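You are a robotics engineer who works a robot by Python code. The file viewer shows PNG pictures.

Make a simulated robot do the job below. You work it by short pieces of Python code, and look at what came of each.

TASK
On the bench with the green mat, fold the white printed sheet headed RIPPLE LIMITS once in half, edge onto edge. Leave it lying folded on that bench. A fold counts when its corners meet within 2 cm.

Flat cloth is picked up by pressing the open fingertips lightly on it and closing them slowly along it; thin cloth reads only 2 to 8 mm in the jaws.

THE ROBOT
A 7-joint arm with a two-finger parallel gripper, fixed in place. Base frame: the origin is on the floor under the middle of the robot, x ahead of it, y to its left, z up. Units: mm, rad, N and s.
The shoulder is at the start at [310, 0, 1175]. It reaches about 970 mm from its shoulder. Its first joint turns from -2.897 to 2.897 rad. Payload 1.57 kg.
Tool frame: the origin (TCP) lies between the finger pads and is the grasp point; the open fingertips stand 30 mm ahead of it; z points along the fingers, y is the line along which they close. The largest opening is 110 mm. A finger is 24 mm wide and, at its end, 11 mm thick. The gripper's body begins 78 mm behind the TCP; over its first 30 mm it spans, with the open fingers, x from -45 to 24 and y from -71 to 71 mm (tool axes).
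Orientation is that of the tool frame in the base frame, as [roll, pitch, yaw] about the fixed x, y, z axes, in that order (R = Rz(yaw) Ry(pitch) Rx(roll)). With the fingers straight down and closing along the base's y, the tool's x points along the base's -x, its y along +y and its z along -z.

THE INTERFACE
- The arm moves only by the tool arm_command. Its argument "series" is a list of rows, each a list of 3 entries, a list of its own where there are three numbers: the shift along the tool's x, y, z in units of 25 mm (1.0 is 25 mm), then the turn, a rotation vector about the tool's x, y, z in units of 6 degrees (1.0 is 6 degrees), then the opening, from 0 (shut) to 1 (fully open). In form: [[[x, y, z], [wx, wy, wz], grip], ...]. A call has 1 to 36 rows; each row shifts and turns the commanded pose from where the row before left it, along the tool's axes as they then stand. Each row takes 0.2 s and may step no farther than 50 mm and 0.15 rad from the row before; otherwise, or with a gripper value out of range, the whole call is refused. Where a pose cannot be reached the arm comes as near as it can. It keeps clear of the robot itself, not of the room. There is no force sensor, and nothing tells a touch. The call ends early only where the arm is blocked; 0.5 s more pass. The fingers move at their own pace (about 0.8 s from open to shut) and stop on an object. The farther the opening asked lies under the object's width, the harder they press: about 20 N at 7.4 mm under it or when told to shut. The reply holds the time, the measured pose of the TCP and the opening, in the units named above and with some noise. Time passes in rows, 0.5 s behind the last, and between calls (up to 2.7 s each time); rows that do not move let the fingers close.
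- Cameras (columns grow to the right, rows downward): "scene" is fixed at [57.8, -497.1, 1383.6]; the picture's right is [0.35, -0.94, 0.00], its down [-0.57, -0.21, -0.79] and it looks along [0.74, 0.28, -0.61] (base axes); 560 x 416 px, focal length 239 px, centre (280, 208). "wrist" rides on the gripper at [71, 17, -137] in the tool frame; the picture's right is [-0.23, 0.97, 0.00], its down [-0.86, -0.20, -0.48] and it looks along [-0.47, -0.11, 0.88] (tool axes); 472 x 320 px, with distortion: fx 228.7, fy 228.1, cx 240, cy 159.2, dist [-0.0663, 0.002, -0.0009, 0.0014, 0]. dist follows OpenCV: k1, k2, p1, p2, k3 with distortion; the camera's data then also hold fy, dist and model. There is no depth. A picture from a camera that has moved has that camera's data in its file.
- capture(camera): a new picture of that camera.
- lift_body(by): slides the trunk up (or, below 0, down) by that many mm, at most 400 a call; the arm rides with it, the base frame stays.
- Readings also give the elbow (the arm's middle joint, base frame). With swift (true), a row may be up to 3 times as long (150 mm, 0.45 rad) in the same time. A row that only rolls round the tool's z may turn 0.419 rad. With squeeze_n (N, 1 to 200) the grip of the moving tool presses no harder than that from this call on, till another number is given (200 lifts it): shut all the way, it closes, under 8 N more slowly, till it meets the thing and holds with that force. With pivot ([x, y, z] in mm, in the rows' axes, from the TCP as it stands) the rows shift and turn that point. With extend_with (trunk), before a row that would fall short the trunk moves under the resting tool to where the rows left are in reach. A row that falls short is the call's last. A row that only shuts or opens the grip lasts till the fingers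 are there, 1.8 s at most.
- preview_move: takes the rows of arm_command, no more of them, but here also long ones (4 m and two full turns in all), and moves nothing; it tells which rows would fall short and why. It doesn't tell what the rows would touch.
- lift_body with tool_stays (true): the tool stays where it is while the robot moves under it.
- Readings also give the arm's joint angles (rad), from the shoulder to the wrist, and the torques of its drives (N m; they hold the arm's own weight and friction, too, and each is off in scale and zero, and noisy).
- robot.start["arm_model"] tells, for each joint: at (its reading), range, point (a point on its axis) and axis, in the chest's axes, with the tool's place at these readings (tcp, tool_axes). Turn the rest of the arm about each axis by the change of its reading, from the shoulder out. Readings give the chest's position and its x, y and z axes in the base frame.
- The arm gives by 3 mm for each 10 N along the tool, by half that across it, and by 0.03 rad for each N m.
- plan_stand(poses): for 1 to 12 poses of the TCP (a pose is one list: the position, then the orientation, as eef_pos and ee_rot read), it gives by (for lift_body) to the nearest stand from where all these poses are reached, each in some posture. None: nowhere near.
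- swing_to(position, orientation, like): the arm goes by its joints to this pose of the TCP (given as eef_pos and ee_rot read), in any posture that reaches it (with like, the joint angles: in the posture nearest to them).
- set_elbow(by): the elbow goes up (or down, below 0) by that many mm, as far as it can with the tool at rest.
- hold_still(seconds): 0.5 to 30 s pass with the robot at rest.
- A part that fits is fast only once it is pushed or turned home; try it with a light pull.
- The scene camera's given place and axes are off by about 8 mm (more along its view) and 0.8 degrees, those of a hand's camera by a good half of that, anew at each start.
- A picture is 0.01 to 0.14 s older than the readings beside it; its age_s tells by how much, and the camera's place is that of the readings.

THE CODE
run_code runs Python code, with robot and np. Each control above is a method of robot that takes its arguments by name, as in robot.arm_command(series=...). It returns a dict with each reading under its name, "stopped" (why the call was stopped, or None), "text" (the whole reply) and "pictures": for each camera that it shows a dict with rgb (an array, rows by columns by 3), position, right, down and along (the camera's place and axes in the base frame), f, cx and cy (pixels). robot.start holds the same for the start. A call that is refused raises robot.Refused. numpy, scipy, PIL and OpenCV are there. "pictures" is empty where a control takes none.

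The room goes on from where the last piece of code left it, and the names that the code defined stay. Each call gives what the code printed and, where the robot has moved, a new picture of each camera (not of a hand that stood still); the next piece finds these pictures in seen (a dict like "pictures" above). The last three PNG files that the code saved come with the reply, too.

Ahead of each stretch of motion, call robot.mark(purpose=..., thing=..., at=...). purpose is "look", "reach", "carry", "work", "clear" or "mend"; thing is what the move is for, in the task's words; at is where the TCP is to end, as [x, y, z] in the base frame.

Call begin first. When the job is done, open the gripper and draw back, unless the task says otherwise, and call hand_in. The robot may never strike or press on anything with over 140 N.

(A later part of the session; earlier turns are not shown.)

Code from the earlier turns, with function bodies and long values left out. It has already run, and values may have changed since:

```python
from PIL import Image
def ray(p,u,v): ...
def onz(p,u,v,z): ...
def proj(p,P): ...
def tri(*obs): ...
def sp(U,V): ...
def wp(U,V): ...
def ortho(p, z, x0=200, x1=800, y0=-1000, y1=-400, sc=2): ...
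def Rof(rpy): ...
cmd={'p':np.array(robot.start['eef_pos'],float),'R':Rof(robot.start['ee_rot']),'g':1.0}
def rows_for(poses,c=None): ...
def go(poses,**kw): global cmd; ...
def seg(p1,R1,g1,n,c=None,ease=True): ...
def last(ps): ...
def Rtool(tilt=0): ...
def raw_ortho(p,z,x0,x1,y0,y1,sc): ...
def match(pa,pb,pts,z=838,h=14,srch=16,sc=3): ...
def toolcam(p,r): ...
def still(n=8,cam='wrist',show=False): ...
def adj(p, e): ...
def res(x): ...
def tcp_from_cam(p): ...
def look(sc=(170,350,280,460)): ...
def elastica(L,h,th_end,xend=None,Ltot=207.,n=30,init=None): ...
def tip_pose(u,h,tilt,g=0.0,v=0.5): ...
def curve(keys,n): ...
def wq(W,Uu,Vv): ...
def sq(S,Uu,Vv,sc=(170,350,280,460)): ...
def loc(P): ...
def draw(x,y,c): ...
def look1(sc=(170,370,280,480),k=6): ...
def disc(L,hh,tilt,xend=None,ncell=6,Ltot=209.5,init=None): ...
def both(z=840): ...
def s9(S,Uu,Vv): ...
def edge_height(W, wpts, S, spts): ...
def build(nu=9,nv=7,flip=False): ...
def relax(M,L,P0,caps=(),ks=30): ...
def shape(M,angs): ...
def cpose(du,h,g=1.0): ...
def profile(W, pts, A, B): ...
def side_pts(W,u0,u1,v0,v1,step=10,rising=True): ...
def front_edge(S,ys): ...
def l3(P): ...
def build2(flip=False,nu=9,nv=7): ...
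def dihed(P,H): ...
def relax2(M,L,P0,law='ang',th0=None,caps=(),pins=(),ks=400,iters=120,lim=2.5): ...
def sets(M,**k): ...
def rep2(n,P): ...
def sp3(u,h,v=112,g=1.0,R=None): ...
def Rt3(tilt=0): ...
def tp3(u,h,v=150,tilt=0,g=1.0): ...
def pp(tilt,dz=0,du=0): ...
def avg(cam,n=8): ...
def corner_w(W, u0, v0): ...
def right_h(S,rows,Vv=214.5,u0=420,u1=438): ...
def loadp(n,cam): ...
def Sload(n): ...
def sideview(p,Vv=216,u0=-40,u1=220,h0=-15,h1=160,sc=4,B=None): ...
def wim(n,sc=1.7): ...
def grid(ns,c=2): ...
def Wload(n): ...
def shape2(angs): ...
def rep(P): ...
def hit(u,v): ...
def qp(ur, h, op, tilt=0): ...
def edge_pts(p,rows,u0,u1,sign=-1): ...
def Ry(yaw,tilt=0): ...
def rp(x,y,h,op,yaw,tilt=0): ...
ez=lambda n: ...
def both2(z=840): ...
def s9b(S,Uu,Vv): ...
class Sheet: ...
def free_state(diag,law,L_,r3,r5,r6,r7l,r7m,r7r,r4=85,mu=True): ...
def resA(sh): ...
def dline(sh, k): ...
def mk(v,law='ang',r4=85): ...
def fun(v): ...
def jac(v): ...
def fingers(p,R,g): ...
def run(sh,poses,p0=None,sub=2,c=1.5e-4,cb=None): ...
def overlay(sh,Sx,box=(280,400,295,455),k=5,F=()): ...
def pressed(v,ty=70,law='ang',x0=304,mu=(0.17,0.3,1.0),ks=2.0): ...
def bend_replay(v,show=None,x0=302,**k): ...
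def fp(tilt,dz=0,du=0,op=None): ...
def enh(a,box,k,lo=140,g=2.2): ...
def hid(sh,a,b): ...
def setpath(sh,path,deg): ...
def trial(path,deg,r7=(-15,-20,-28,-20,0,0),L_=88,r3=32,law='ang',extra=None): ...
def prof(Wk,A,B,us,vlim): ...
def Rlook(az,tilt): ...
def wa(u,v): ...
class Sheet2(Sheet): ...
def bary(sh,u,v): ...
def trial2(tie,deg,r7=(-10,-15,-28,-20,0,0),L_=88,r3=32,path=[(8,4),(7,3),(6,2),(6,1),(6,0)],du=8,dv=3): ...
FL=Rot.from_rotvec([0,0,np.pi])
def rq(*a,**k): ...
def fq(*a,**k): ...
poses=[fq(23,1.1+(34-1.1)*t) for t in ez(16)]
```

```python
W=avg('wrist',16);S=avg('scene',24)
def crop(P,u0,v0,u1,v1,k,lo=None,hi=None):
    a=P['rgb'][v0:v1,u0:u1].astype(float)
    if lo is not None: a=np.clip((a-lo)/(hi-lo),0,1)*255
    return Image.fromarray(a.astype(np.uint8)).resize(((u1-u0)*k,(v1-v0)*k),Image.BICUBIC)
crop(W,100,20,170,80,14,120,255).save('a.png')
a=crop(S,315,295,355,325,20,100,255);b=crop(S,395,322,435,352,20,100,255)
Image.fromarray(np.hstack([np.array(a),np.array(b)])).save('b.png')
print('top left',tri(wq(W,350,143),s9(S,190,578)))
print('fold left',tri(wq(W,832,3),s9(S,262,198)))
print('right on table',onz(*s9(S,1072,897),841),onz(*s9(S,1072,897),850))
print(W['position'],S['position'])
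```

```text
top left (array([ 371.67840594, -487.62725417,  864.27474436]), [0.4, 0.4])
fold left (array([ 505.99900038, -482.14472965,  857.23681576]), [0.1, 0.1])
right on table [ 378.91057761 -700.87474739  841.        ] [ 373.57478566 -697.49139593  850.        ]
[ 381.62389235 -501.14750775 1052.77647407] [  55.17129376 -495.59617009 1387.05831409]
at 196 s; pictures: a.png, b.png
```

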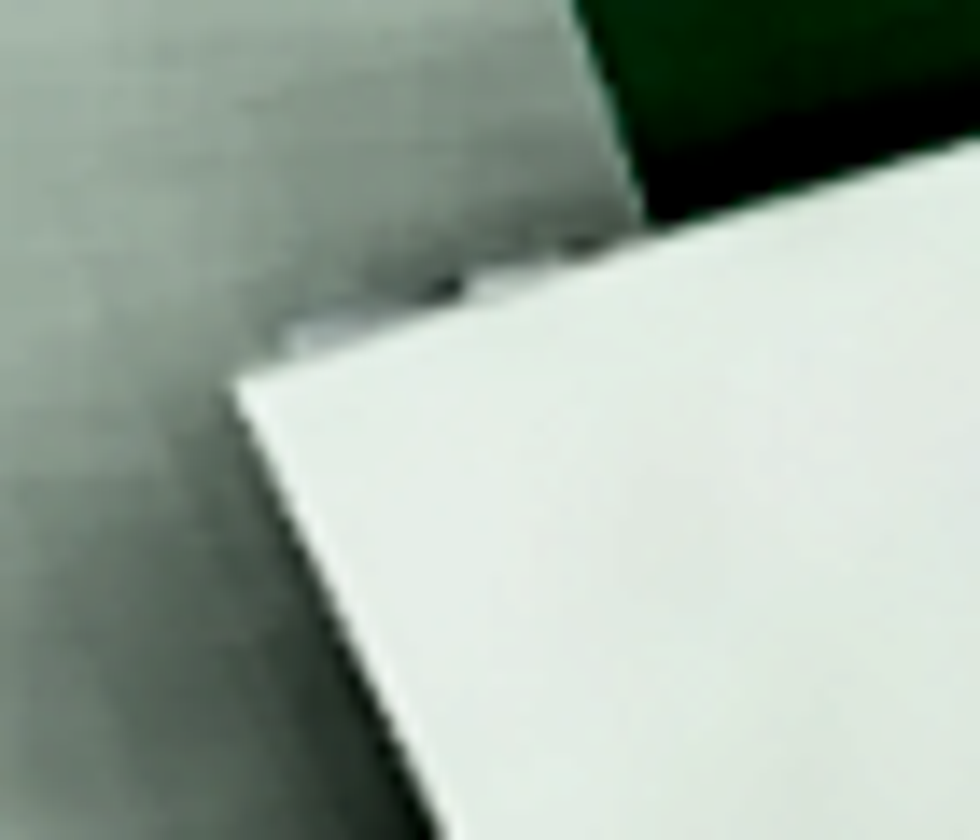

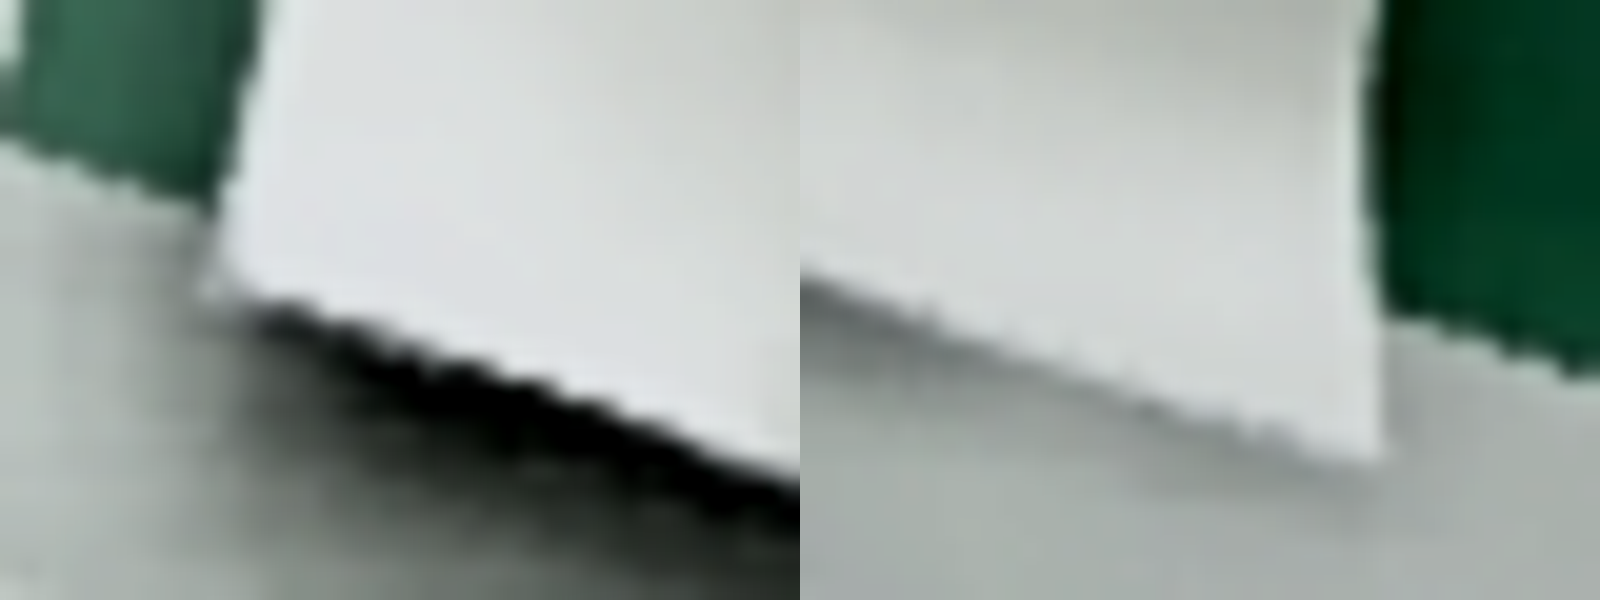

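```python
A,_=tri((W,100+232/14-.5,20+380/14-.5),s9(S,190,578))
B,e=tri((W,100+280/14-.5,20+326/14-.5),(S,315+198/20-.5,295+297/20-.5))
print(A,B,e,np.linalg.norm(A-B))
def wproj(p,R,X):
    c=p+R.apply([71,17,-137]);d=np.array(X)-c
    x=d@R.apply([-0.23,0.97,0]);y=d@R.apply([-0.86,-0.2,-0.48]);z=d@R.apply([-0.47,-0.11,0.88])
    return (round(240+228.7*x/z),round(159+228*y/z))
for p,t in [((400,-600,1040),23),((380,-620,1040),23),((400,-620,1060),15),((370,-640,1040),23),((350,-640,1030),30)]:
    R=Ry(0,t)*FL;p=np.array(p,float)
    print(p,t,[wproj(p,R,X) for X in [(372,-487,862),(375,-699,845),(505,-482,857),(508,-699,865)]])
```

```text
[ 371.67794695 -487.40324062  864.31936963] [ 374.46269721 -484.87683856  855.64943872] [0.2, 0.2] 9.450145148208502
[ 400. -600. 1040.] 23 [(130, 18), (194, 173), (238, -10), (272, 147)]
[ 380. -620. 1040.] 23 [(141, -7), (201, 157), (249, -33), (280, 132)]
[ 400. -620. 1060.] 15 [(148, -4), (204, 151), (253, -33), (283, 130)]
[ 370. -640. 1040.] 23 [(142, -32), (203, 144), (252, -55), (284, 118)]
[ 350. -640. 1030.] 30 [(142, -35), (203, 146), (248, -52), (281, 117)]
at 196 s; pictures: none, as the robot has not moved
```

```python
tgt=np.array([398.,-595,1070]);R=Ry(0,23)*FL
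print([wproj(tgt,R,X) for X in [(372,-487,862),(375,-699,845),(505,-482,857),(508,-699,865)]])
poses=seg(tgt,R,1.0,12)
print(robot.preview_move(series=rows_for(poses)[0])['text'])
robot.mark(purpose="clear",thing="white printed sheet RIPPLE LIMITS",at=tgt.tolist())
r=go(poses)
W,S=both()
```

```text
[(135, 27), (192, 168), (232, 1), (265, 144)]
every row is in reach
clock: 199.4
eef_pos: [399.4, -593.7, 1070.4]
ee_rot: [2.742, -0.001, 1.567]
opening: 108.1
joint angles: [0.951, 2.023, 1.848, 1.379, 1.384, 1.655, 2.482]
joint torques: [2.46, 21.35, -7.8, -5.12, 0.28, 0.56, -0.09]
elbow: [483.6, -301.9, 1330.1]
joints allow a turn about the tool's z of: [0.524, -1.222]
trunk travel left (down, up): [-350.0, 260.0]
chest position: [310.6, -1.8, 1172.9]
chest axes: [[1.0, 0.0, -0.0004], [0.0, 1.0, 0.0009], [0.0004, -0.0009, 1.0]]
stopped None cmd [ 398. -595. 1070.] err [1.4 1.3 0.4] rot err [ 0.001   0.0018 -0.0038]
at 199 s; pictures: scene, wrist, w1.png, s1.png, os.png
```

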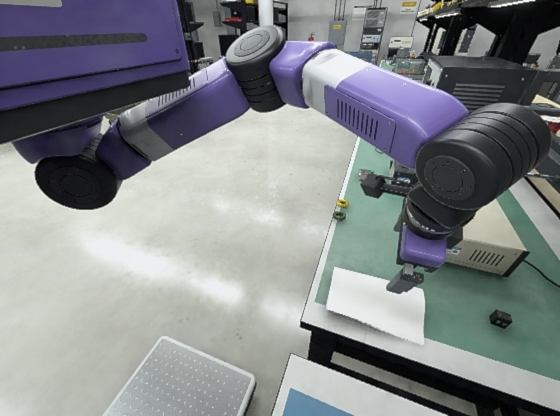

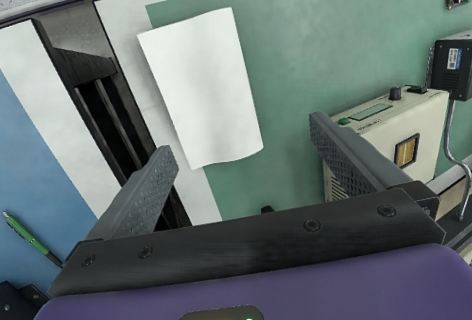

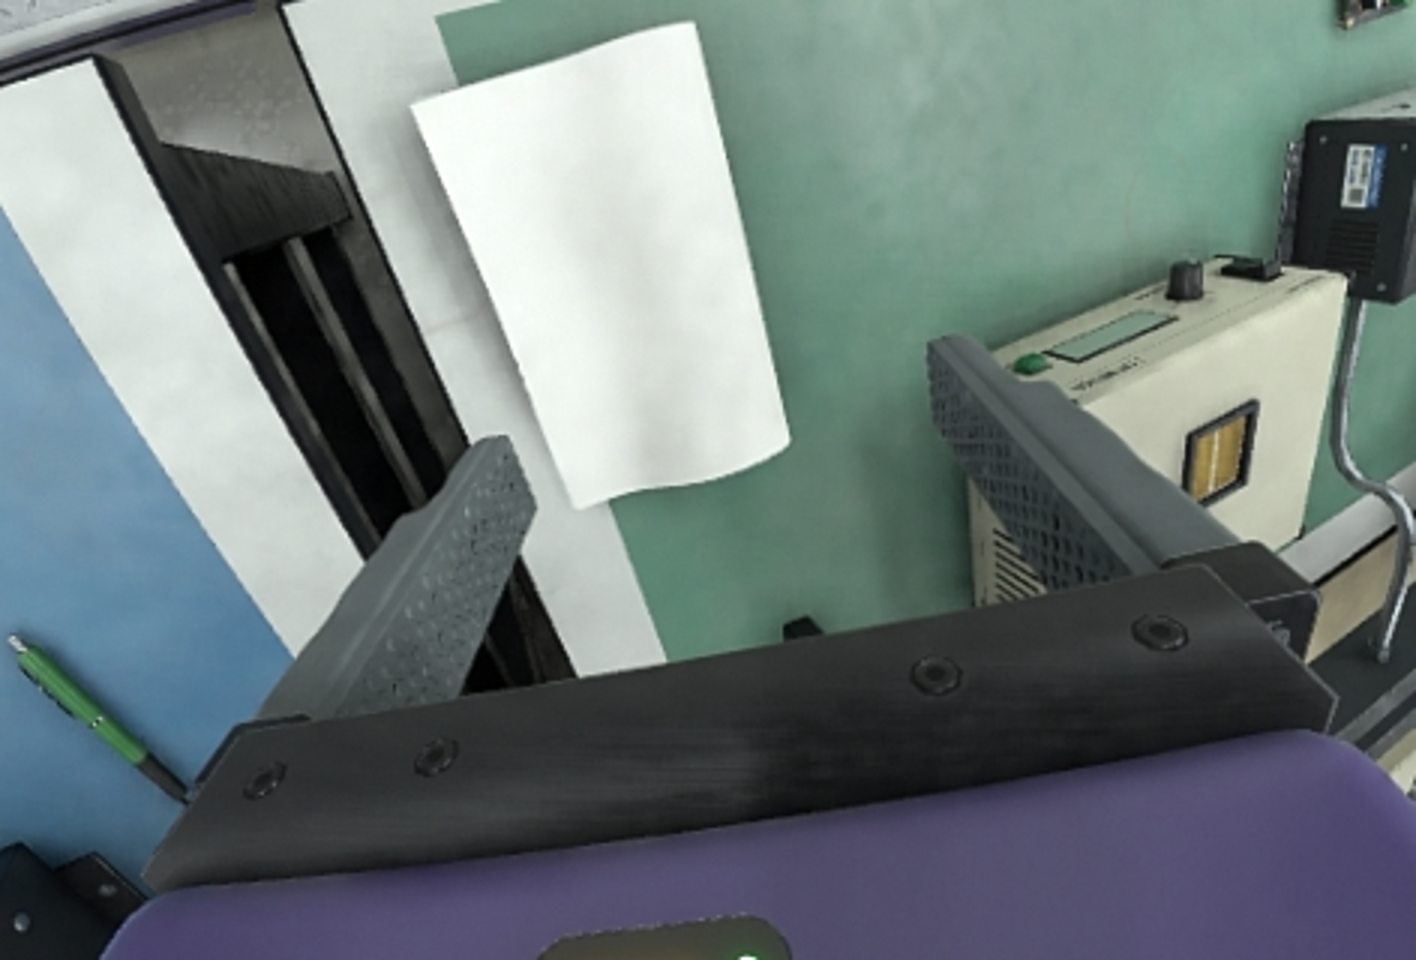

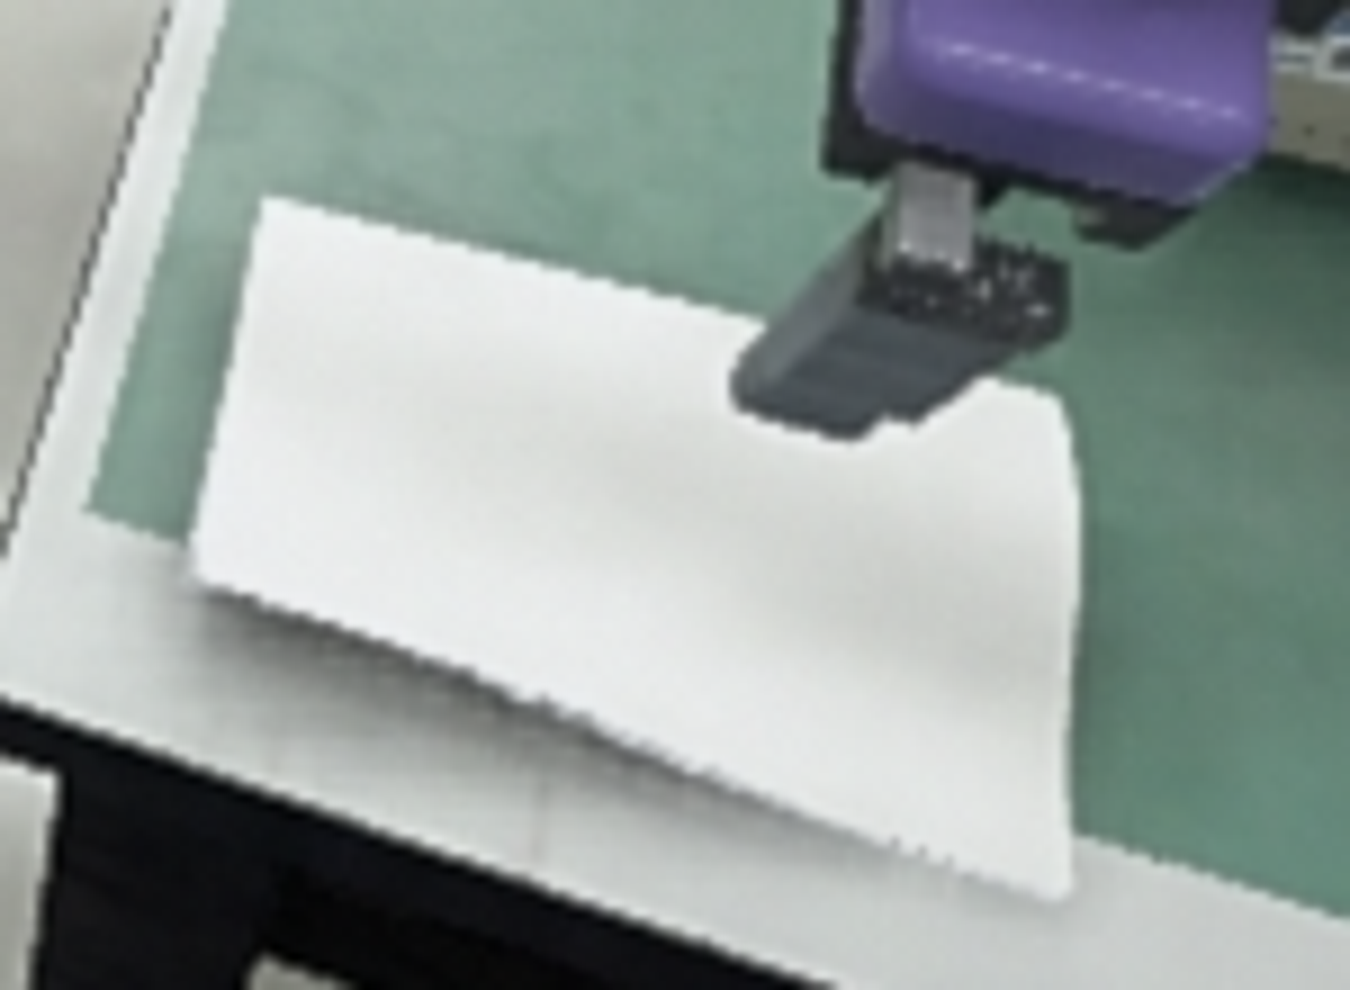

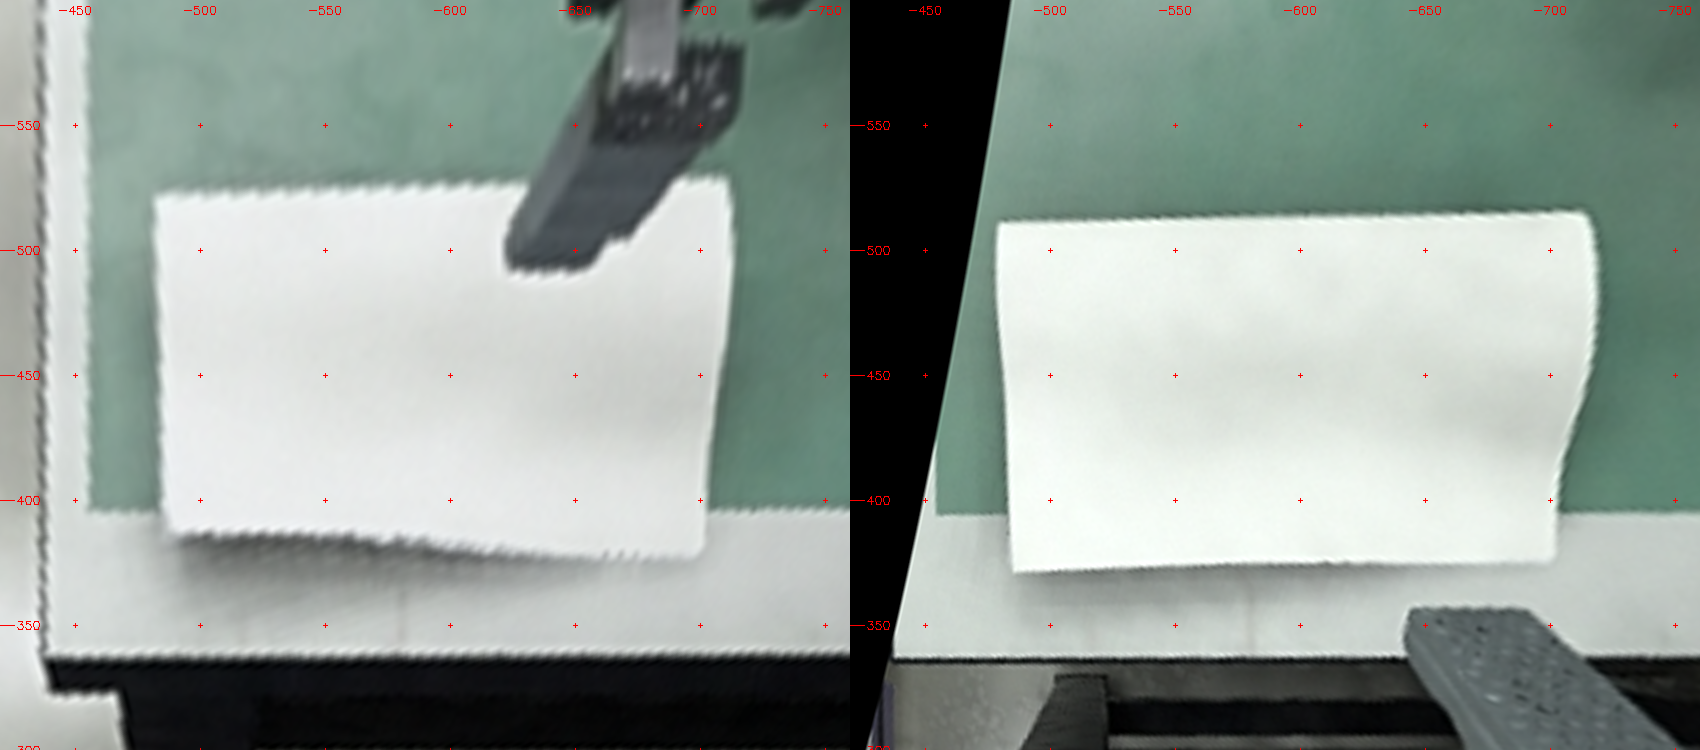

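```python
S0=avg('scene',16);W0=avg('wrist',16)
r=robot.hold_still(seconds=5);print(r['text'])
W=avg('wrist',16);S=avg('scene',24)
print('change', np.abs(S['rgb'][260:350,320:430].astype(float)-S0['rgb'][260:350,320:430]).max(), np.abs(W['rgb'][5:175,130:270].astype(float)-W0['rgb'][5:175,130:270]).max())
print('top right',tri(wq(W,577,509),s9(S,1072,897)))
print('top left',tri(wq(W,411,106),s9(S,190,578)))
print('fold right',tri(wq(W,789,440),s9(S,1060,398)))
a=crop(W,175,150,215,180,20,100,255);b=crop(W,122,20,162,50,20,100,255)
c=crop(S,395,322,435,352,20,100,255);d=crop(S,315,295,355,325,20,100,255)
Image.fromarray(np.vstack([np.hstack([np.array(b),np.array(a)]),np.hstack([np.array(d),np.array(c)])])).save('b.png')
Image.fromarray(S['rgb']).resize((1400,1040),Image.BICUBIC).save('full.png')
Image.fromarray(robot.start['pictures']['scene']['rgb']).resize((1400,1040),Image.BICUBIC).save('start.png')
```

```text
clock: 204.4
eef_pos: [399.5, -593.7, 1070.5]
ee_rot: [2.742, -0.001, 1.567]
opening: 108.1
joint angles: [0.951, 2.023, 1.848, 1.379, 1.384, 1.655, 2.482]
joint torques: [2.33, 21.01, -7.91, -4.92, 0.39, 0.42, -0.01]
elbow: [483.6, -301.9, 1330.1]
trunk travel left (down, up): [-350.0, 260.0]
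chest position: [310.6, -1.8, 1172.9]
chest axes: [[1.0, 0.0, -0.0004], [0.0, 1.0, 0.0009], [0.0004, -0.0009, 1.0]]
change 72.0 81.0
top right (array([ 376.83483002, -699.3350691 ,  844.26110636]), [0.3, 0.3])
top left (array([ 371.24023961, -487.62695929,  864.95801287]), [0.4, 0.4])
fold right (array([ 503.62278055, -698.83931245,  867.7172654 ]), [1.2, 1.2])
at 204 s; pictures: scene, wrist, b.png, full.png, start.png
```

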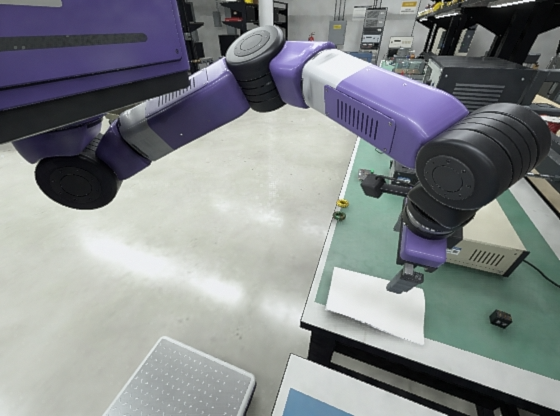

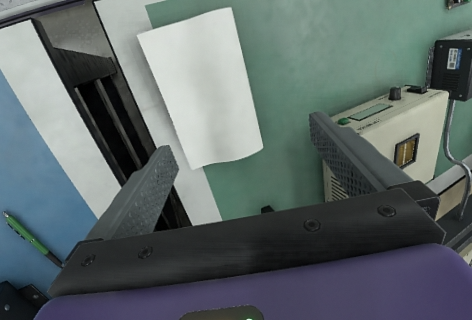

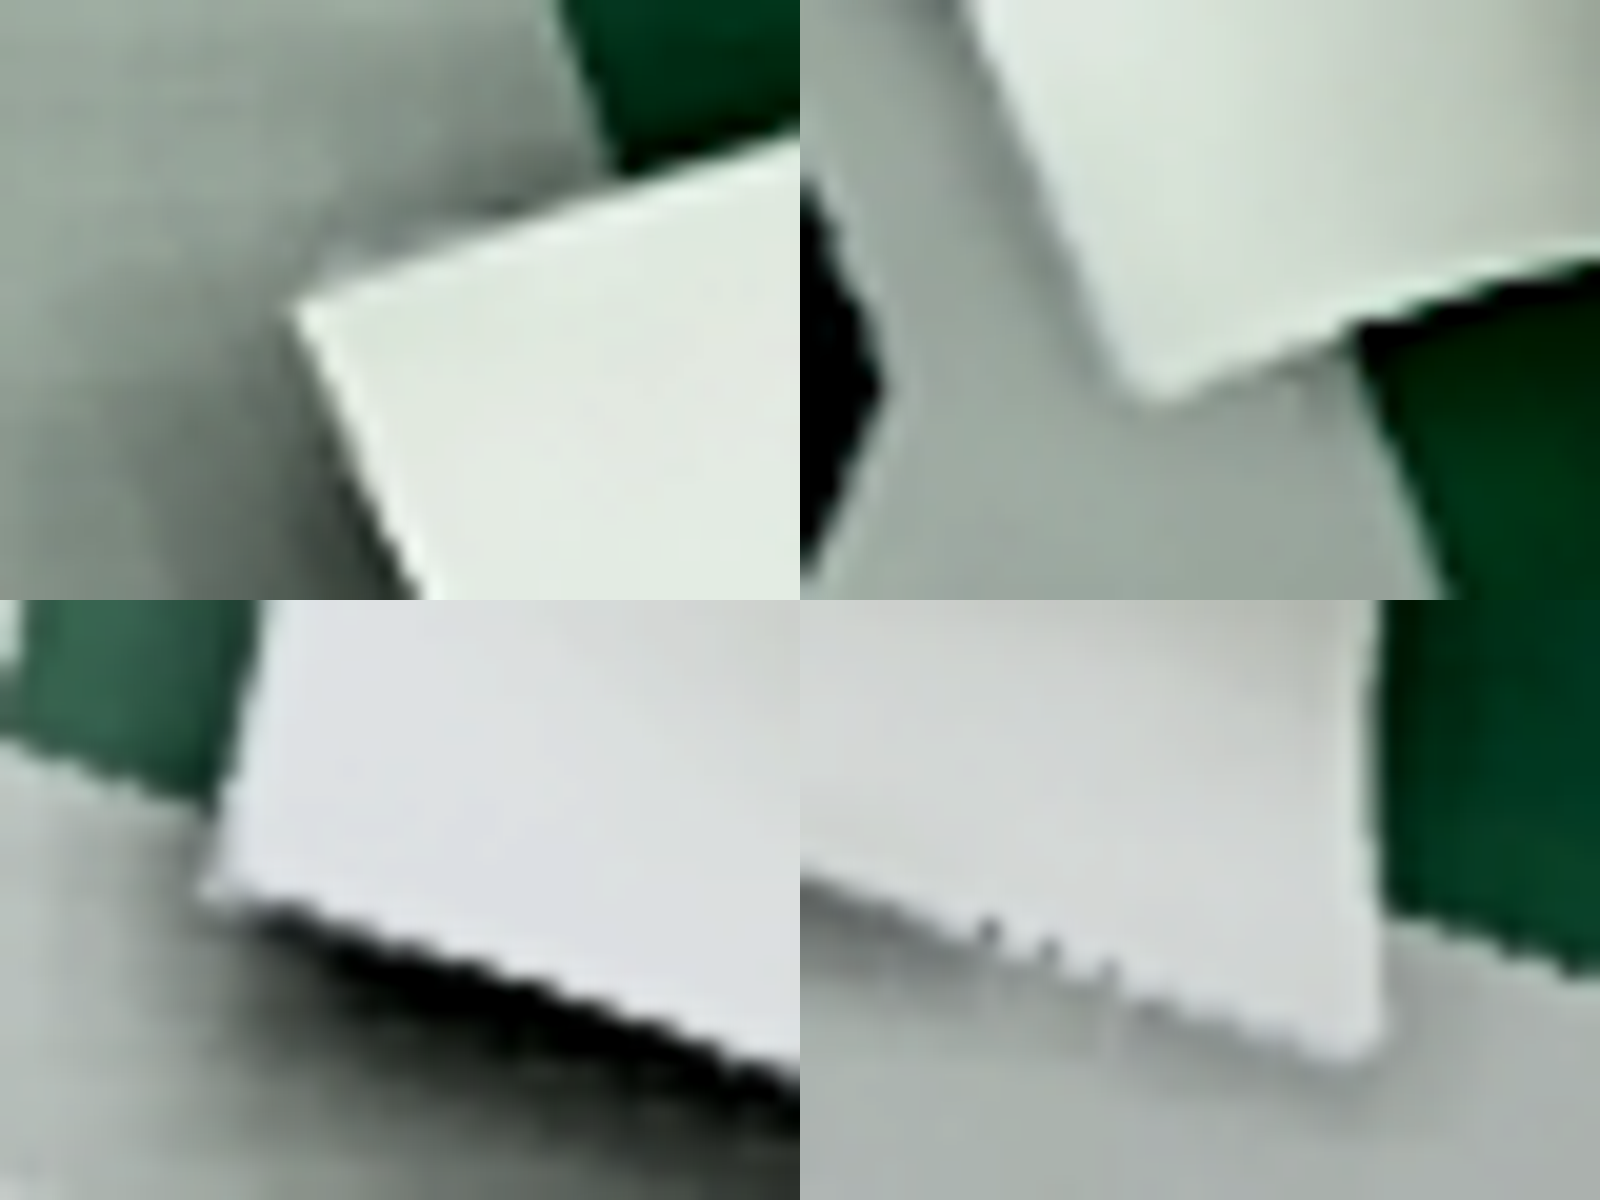

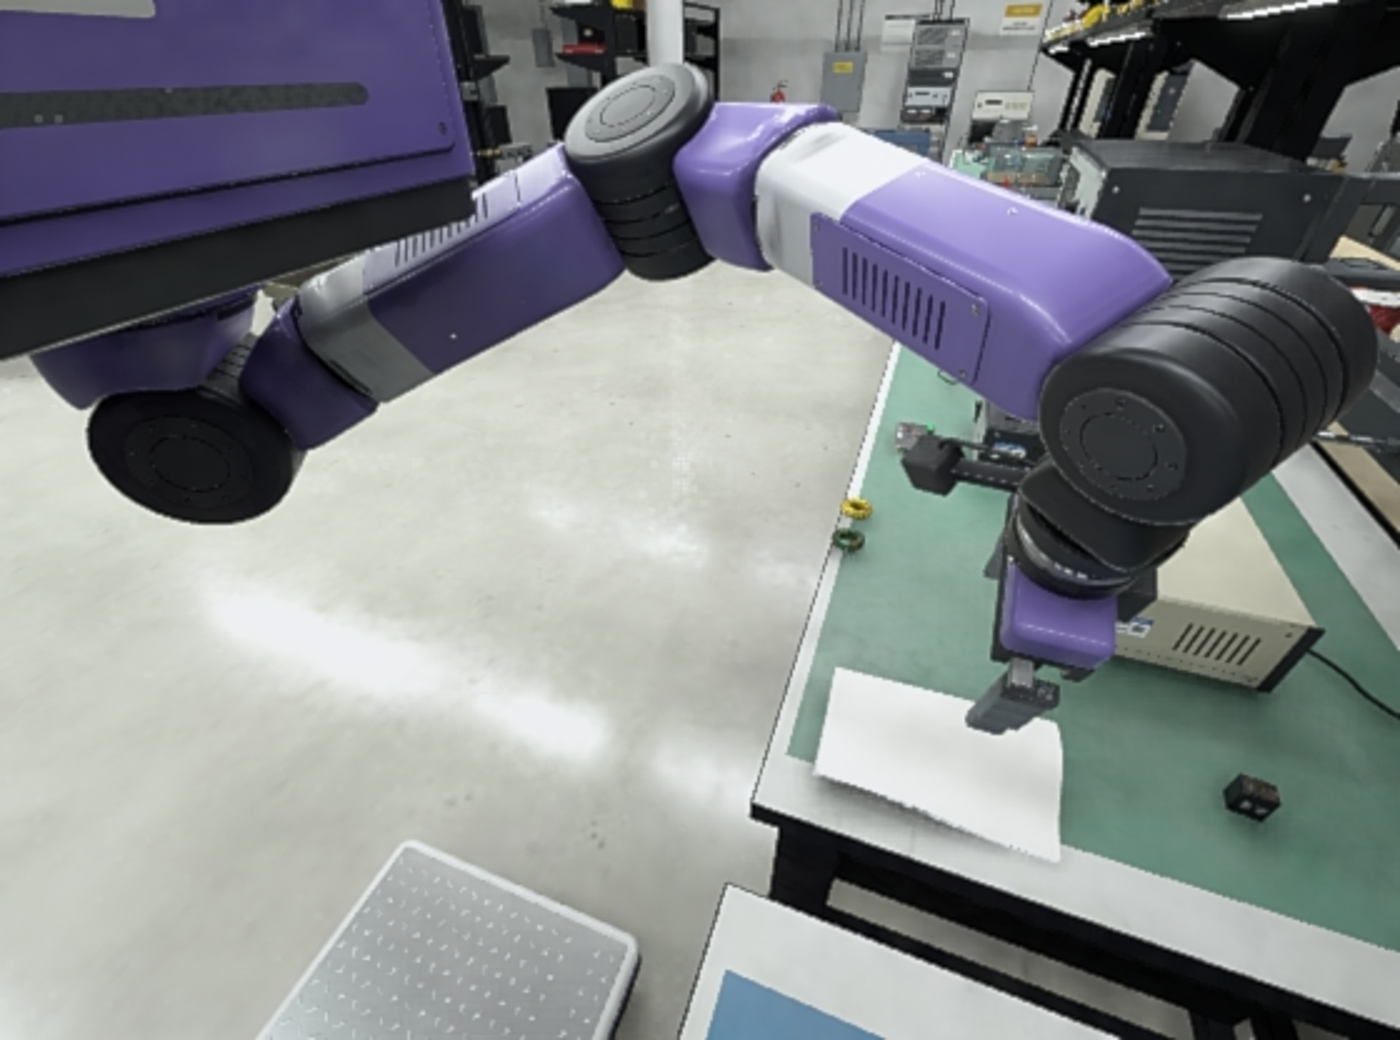

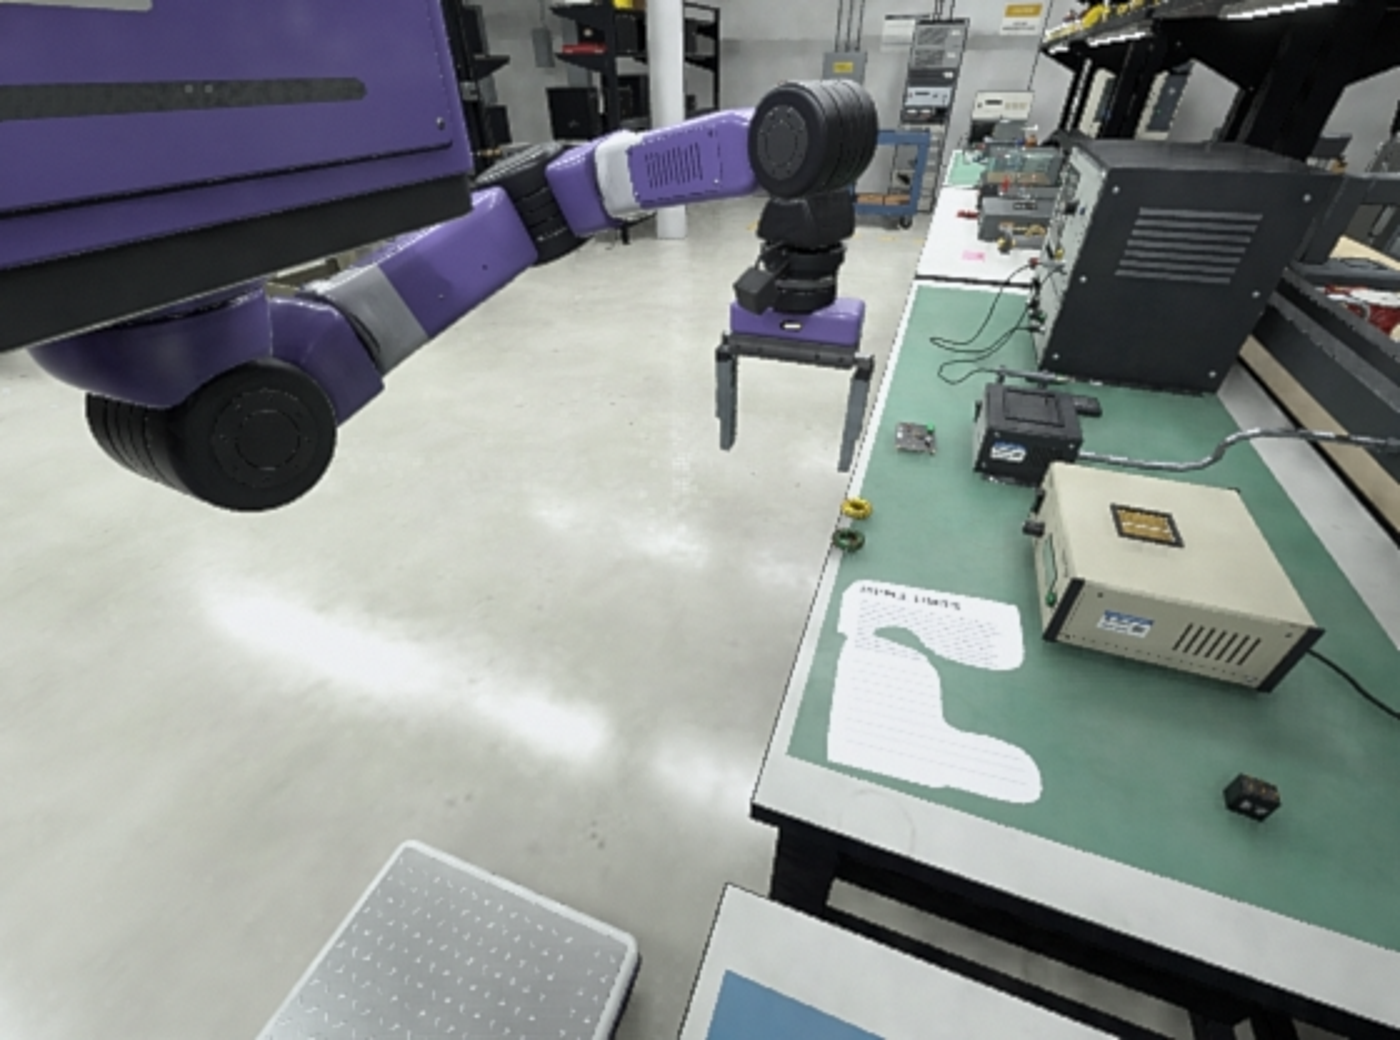

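```python
d1=np.abs(S['rgb'][255:355,315:435].astype(float)-S0['rgb'][255:355,315:435]).mean(2)
d2=np.abs(W['rgb'][0:180,125:275].astype(float)-W0['rgb'][0:180,125:275]).mean(2)
print((d1>20).sum(),(d2>20).sum())
a=np.array(Image.fromarray(np.clip(d1*4,0,255).astype(np.uint8)).resize((840,700),Image.NEAREST))
b=np.array(Image.fromarray(np.clip(d2*4,0,255).astype(np.uint8)).resize((583,700),Image.NEAREST))
Image.fromarray(np.hstack([a,b])).save('d.png')
# sub-pixel place of the front edge near the left corner and mid, before/after
def edge(P,u,v0,v1):
    c=P['rgb'][v0:v1,u:u+8].astype(float).mean((1,2));return c.round()
for P in (S0,S): print(edge(P,330,306,318),edge(P,360,316,328))
```

```text
38 71
[236. 236. 236. 236. 225. 176. 143. 106. 105. 110. 123. 128.] [234. 234. 234. 234. 232. 212. 181. 124. 113. 109. 121. 125.]
[236. 236. 236. 236. 227. 195. 146. 106. 108. 112. 125. 131.] [234. 234. 235. 235. 230. 212. 181. 119. 108. 109. 122. 127.]
at 204 s; pictures: d.png
```

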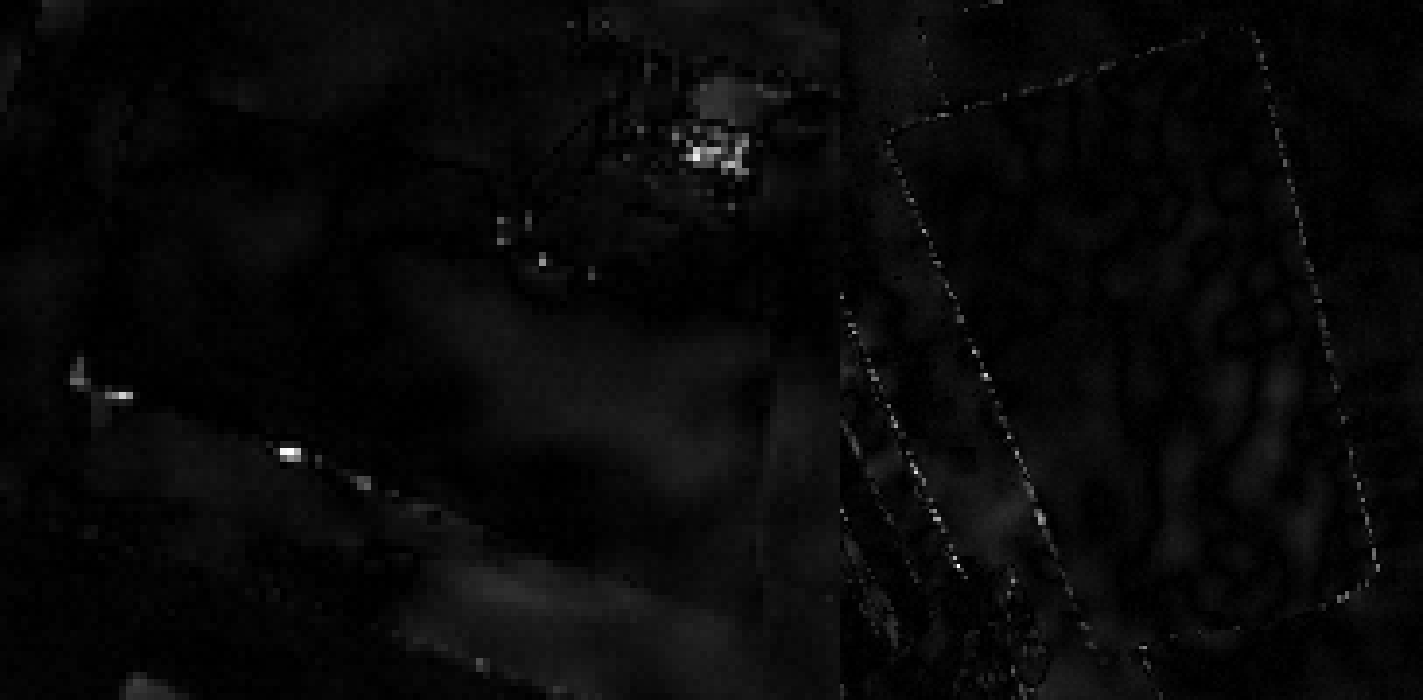

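Request:
hand_in()

```text
Handed in.
```

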